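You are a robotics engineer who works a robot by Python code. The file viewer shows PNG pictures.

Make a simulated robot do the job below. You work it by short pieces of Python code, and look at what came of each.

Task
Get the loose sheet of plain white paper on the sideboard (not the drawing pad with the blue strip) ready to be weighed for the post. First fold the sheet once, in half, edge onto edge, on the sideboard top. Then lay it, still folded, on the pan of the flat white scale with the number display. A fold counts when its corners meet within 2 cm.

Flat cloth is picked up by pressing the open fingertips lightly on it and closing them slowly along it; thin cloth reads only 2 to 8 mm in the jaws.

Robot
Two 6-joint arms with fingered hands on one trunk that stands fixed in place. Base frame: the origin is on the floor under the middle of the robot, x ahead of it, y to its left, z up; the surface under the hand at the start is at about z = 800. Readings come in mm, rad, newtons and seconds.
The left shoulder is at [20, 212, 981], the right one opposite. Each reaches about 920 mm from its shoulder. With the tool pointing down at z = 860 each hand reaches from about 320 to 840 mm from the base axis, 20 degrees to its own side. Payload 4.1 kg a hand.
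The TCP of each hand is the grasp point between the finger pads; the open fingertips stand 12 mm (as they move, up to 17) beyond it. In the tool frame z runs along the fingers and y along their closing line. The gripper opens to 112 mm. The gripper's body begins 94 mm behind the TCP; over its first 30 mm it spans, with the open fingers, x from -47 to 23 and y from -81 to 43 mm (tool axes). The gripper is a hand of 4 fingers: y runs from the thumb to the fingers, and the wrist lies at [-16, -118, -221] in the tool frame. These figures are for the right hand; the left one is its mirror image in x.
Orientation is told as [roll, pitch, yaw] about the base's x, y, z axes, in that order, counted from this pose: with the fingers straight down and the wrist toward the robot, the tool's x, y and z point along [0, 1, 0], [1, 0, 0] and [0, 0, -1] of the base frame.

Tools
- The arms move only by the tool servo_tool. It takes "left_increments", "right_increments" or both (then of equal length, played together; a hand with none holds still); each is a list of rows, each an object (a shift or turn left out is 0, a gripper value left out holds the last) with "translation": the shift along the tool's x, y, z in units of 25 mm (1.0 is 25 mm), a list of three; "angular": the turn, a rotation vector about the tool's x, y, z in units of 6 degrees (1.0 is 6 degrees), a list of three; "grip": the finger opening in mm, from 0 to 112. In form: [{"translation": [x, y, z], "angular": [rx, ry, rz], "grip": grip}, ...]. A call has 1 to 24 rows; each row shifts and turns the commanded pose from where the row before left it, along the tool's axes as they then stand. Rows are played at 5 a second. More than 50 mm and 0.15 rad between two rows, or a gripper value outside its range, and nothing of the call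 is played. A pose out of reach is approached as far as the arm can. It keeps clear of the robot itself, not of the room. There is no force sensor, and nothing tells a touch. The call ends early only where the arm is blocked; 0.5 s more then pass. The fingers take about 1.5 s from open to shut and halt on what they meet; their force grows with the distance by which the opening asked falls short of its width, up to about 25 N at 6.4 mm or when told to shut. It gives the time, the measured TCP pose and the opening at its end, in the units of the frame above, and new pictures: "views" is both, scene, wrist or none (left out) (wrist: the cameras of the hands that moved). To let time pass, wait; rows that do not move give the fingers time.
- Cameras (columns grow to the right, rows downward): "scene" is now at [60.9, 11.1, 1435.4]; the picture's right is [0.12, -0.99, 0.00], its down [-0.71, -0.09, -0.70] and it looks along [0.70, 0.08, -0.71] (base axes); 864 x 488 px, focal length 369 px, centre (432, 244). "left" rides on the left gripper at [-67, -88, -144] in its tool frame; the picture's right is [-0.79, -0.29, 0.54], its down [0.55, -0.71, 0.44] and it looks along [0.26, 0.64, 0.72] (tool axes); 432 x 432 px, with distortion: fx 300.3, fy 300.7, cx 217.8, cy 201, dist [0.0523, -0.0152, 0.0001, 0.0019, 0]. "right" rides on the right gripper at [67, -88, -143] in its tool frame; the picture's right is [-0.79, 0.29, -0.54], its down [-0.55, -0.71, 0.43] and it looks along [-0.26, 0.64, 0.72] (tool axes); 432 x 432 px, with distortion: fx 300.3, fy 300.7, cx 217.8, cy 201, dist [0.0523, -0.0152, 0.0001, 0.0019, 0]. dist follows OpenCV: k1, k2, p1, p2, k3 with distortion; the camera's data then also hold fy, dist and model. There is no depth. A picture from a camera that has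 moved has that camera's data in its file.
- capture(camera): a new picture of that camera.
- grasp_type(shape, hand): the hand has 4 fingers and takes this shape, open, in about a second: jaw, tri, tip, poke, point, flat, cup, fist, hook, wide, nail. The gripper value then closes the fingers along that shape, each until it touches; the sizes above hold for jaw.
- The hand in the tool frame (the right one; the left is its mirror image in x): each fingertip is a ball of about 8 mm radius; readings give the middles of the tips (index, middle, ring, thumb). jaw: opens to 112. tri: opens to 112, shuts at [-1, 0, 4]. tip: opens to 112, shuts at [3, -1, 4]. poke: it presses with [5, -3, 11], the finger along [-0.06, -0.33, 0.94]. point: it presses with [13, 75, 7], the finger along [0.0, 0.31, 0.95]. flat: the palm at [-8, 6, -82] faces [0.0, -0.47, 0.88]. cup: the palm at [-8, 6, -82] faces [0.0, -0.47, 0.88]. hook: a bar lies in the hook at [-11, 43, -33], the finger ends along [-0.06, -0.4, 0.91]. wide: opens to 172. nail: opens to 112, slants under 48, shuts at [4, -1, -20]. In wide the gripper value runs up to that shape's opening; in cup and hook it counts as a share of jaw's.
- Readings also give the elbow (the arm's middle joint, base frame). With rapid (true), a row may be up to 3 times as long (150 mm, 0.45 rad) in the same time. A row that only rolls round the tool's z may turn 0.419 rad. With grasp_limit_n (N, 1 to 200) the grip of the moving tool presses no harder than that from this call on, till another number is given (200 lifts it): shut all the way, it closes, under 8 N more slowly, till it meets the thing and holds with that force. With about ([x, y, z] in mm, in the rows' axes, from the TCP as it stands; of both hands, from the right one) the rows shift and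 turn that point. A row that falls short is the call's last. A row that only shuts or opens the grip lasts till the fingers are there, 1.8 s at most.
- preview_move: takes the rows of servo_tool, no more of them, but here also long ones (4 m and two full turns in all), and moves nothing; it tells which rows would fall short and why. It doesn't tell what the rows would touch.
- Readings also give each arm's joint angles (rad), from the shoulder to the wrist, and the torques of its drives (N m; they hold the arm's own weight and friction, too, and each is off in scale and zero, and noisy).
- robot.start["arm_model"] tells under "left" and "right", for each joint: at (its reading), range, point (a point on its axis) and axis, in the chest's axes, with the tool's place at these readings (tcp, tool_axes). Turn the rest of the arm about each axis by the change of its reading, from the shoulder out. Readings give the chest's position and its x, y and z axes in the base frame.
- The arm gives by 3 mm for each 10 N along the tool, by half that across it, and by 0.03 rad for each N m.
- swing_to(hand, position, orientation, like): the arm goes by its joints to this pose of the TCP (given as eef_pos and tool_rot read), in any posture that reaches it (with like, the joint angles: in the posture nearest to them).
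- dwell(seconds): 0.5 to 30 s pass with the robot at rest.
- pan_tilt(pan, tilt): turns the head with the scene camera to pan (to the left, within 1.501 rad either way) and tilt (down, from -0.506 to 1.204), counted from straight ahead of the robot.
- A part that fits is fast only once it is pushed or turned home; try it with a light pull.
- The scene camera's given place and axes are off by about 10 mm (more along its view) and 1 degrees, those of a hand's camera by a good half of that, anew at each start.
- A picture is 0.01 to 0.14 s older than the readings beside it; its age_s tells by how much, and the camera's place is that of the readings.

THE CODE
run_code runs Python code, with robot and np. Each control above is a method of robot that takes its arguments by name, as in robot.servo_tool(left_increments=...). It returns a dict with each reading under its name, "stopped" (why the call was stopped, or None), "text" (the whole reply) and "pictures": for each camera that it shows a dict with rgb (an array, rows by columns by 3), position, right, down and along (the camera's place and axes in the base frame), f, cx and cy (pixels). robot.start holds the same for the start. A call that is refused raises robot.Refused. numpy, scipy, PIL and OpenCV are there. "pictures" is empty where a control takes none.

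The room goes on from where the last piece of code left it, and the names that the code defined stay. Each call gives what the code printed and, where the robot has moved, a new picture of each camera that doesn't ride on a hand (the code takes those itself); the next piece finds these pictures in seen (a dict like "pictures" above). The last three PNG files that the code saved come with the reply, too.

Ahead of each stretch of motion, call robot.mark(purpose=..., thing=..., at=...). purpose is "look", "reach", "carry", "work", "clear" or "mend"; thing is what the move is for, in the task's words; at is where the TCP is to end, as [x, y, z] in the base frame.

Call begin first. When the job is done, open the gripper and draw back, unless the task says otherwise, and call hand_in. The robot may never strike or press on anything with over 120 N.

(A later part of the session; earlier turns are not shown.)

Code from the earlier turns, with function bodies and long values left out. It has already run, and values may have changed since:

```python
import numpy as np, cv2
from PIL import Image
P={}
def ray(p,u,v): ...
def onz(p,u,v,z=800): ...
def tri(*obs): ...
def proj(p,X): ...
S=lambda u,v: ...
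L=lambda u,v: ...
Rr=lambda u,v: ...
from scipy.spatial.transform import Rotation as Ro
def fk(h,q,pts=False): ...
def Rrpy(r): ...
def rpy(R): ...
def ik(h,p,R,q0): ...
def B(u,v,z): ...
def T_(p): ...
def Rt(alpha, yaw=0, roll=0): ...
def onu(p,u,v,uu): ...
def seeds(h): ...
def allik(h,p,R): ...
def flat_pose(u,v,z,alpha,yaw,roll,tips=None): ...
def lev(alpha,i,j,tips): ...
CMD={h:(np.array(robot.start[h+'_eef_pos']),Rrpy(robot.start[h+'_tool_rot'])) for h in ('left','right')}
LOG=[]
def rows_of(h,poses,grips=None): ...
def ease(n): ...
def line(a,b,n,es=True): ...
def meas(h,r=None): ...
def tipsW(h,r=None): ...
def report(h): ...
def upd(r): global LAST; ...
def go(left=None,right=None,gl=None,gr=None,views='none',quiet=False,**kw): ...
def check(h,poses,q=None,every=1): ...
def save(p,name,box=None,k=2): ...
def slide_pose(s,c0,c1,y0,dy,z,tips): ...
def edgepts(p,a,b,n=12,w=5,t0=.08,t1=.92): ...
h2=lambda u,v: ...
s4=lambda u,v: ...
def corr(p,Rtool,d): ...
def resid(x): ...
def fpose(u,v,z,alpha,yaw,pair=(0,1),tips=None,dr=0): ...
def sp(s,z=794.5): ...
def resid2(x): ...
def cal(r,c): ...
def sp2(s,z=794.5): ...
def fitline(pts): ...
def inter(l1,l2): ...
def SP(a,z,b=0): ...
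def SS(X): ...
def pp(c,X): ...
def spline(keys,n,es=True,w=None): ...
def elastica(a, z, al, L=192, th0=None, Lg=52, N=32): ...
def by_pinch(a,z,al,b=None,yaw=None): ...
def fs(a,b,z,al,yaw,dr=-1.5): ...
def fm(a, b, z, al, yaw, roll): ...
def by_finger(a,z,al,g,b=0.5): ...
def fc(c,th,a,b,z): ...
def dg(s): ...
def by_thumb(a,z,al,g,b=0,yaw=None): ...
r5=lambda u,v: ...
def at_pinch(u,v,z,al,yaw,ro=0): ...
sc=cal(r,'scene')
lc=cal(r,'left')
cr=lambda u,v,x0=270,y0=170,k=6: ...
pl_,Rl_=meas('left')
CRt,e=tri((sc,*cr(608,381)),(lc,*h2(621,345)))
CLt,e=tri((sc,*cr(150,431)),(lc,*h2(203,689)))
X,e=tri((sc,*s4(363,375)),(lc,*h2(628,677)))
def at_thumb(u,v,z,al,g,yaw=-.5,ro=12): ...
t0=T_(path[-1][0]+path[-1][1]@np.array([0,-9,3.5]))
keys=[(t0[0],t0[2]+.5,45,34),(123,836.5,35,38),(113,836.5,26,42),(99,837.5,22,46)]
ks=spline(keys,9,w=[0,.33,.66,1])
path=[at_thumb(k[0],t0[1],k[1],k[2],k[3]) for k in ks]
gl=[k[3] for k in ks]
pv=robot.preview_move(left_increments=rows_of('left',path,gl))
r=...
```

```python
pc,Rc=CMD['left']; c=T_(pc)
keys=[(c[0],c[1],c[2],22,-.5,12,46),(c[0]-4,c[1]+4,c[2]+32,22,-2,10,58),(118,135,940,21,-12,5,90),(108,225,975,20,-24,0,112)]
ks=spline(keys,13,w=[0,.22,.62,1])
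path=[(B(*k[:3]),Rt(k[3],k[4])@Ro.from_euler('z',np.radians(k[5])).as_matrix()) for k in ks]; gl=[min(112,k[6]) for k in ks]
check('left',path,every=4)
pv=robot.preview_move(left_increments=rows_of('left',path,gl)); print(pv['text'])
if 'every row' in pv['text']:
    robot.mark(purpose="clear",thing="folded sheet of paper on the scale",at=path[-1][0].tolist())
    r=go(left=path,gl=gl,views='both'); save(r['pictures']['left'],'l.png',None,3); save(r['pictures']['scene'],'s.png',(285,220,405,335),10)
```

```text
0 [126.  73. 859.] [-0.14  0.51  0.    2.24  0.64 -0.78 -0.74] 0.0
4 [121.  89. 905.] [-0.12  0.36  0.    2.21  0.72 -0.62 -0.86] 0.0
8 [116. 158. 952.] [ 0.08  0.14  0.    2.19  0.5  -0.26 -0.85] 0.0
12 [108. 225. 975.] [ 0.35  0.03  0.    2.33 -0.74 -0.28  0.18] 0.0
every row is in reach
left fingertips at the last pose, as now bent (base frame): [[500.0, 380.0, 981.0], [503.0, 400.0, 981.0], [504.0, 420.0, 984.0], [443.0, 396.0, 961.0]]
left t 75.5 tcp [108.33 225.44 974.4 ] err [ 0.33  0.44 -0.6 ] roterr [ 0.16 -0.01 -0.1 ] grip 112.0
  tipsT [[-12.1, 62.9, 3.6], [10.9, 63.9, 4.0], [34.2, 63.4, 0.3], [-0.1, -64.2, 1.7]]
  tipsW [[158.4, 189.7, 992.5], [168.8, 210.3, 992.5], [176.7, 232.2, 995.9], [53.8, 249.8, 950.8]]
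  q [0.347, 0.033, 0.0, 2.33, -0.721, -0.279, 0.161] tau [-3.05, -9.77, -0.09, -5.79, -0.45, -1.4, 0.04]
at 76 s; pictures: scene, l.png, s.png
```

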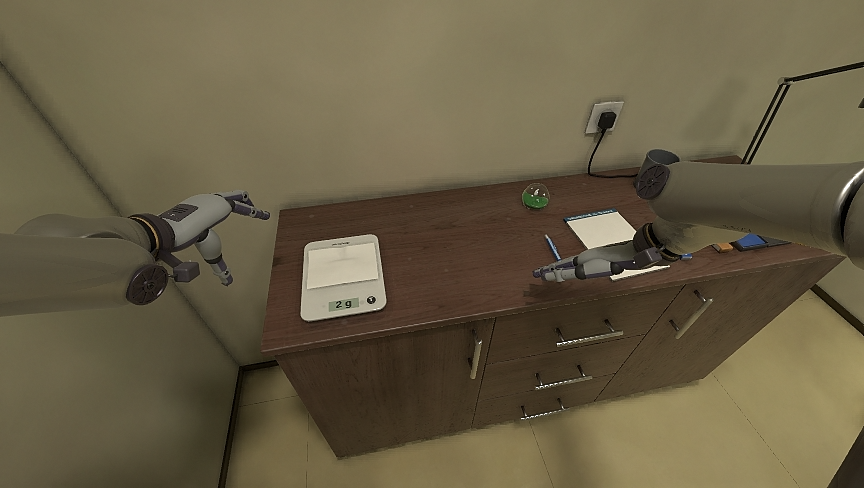

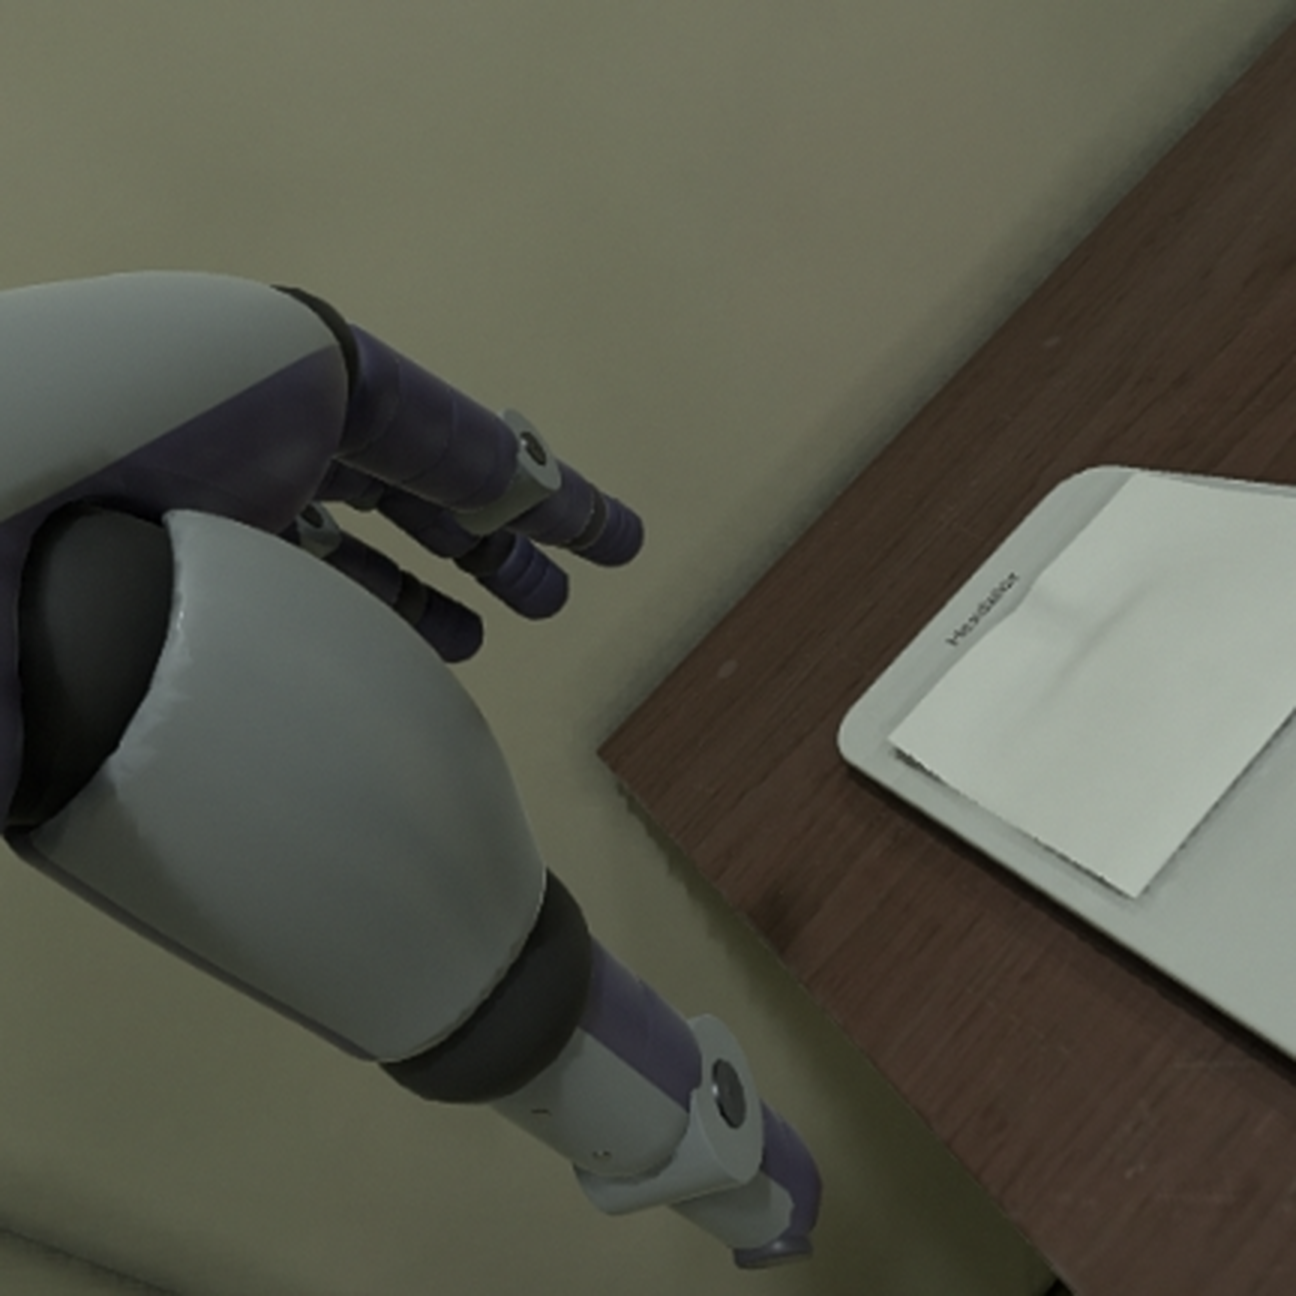

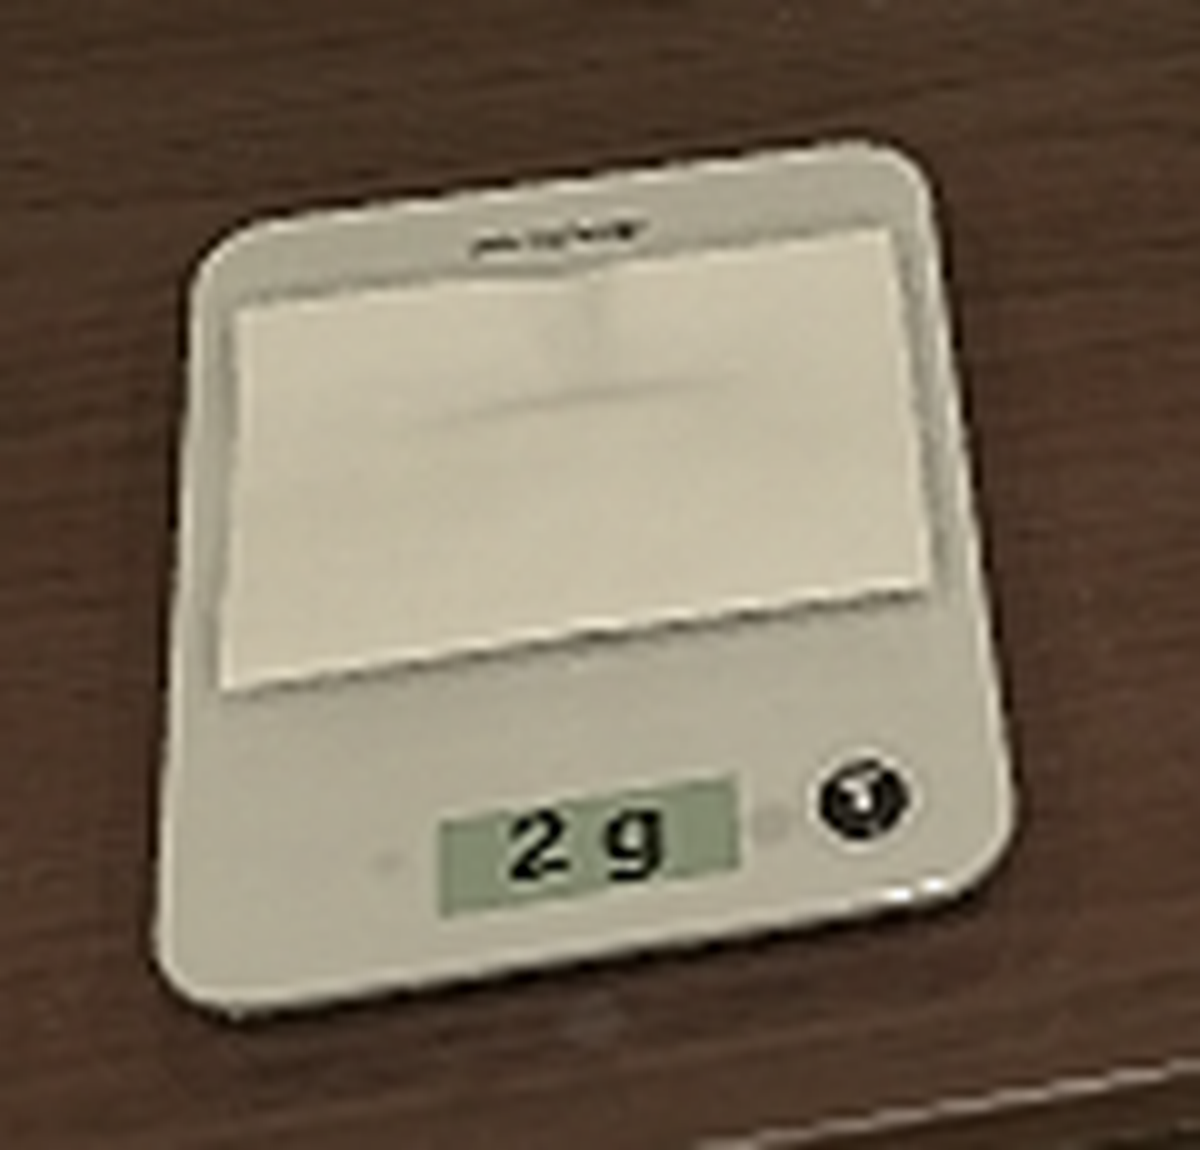

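```python
sc=cal(r,'scene'); lc=cal(r,'left'); lc0=cal(LOG[-2],'left'); cr=lambda u,v,x0=285,y0=220,k=10:(x0+(u+.5)/k-.5,y0+(v+.5)/k-.5)
h3=lambda u,v:((u+.5)/3-.5,(v+.5)/3-.5)
FRt,e=tri((sc,*cr(888,228)),(lc,*h3(1135,472)),(lc0,*h2(529,333))); print('flap R',T_(FRt),e)
FLt,e=tri((sc,*cr(236,311)),(lc,*h3(888,739))); print('flap L',T_(FLt),e)
CLt,e=tri((sc,*cr(220,692)),(lc,*h3(1137,898)),(lc0,*h2(307,772))); print('crease L',T_(CLt),e)
CRt,e=tri((sc,*cr(932,586)),(lc0,*h2(672,441))); print('crease R',T_(CRt),e)
print('flap lengths',np.linalg.norm(FLt-CLt),np.linalg.norm(FRt-CRt),'width',np.linalg.norm(FLt-FRt))
X,e=tri((sc,*cr(560,238)),(lc,*h3(983,609))); print('logo (pan level)',T_(X),e)
print('tail L on pan',T_(onz(lc,*h3(897,755),821.5)))
save(r['pictures']['left'],'l.png',(270,140,432,310),7)
a=P['scene']['rgb']; b=r['pictures']['scene']['rgb']
Image.fromarray(np.vstack([a[140:345,255:800],b[140:345,255:800]])).resize((1362,1025),Image.LANCZOS).save('cmp.png')
```

```text
flap R [226.05   6.84 825.31] [0.6, 0.7, 0.8]
flap L [225.4  153.58 824.92] [0.7, 0.7]
crease L [119.54 153.02 820.1 ] [0.7, 1.5, 0.8]
crease R [120.05   5.8  822.56] [0.5, 0.5]
flap lengths 105.97123488936151 106.04876513036905 width 146.74091077988956
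logo (pan level) [244.68  82.89 816.75] [0.5, 0.5]
tail L on pan [218.8  156.27 821.5 ]
at 76 s; pictures: l.png, cmp.png
```

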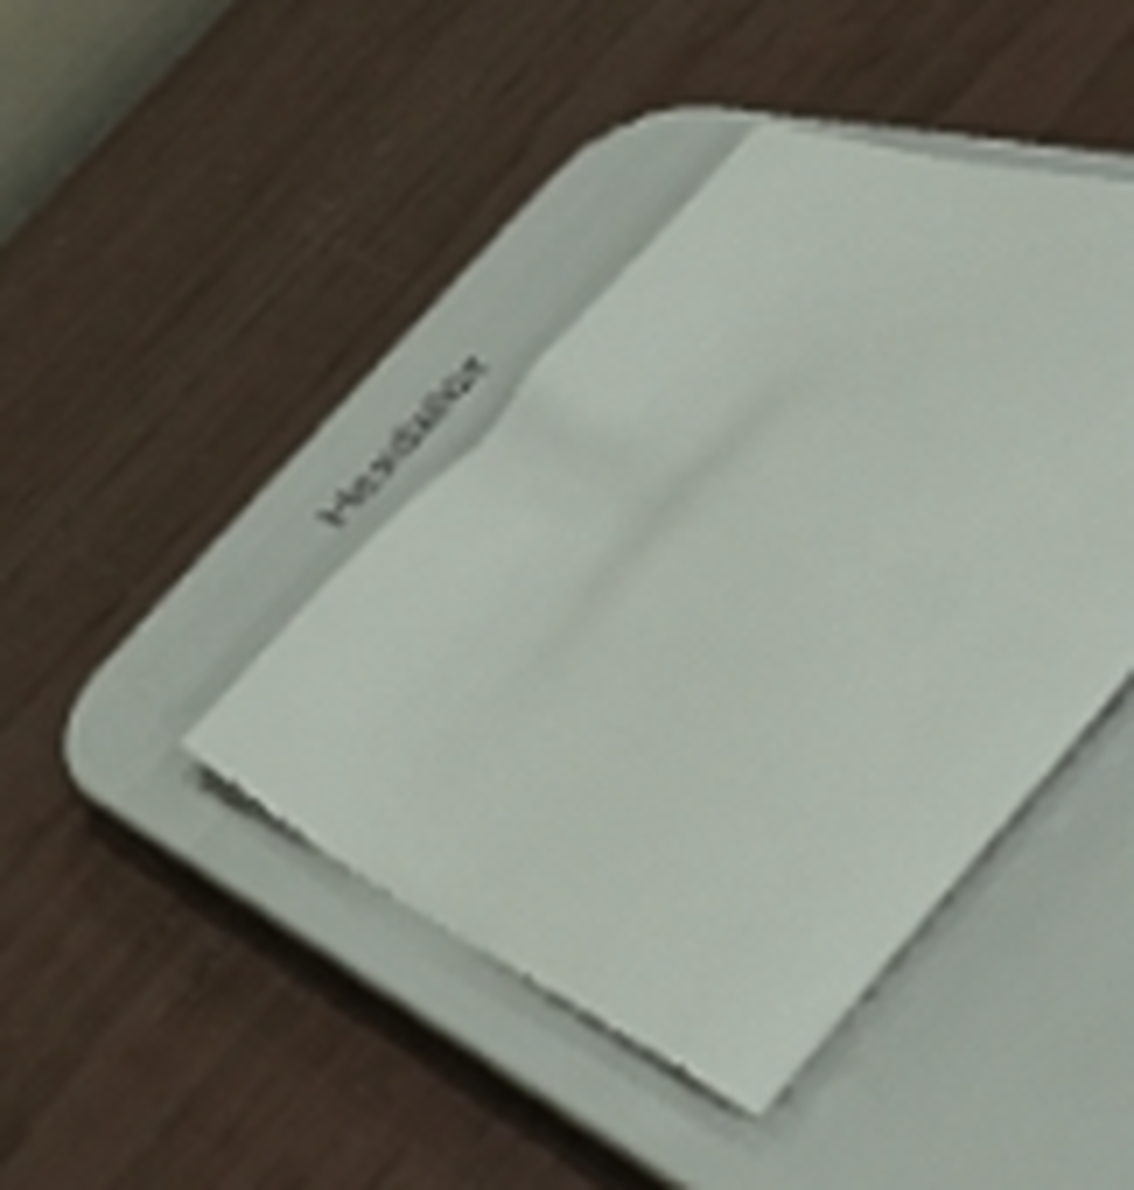

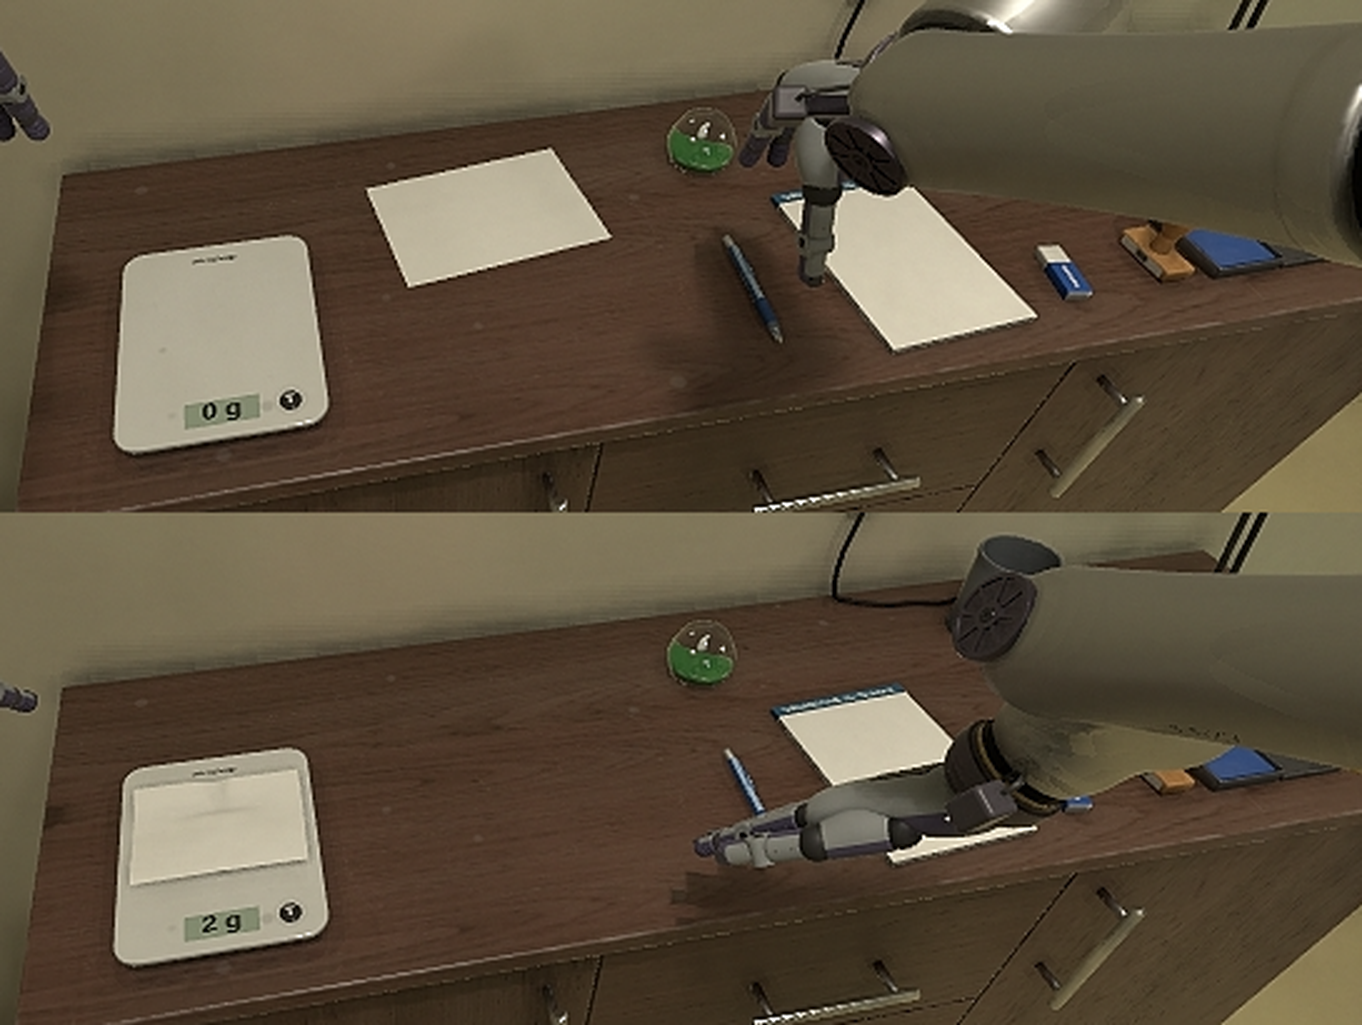

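Request:
hand_in()

```text
Handed in.
```

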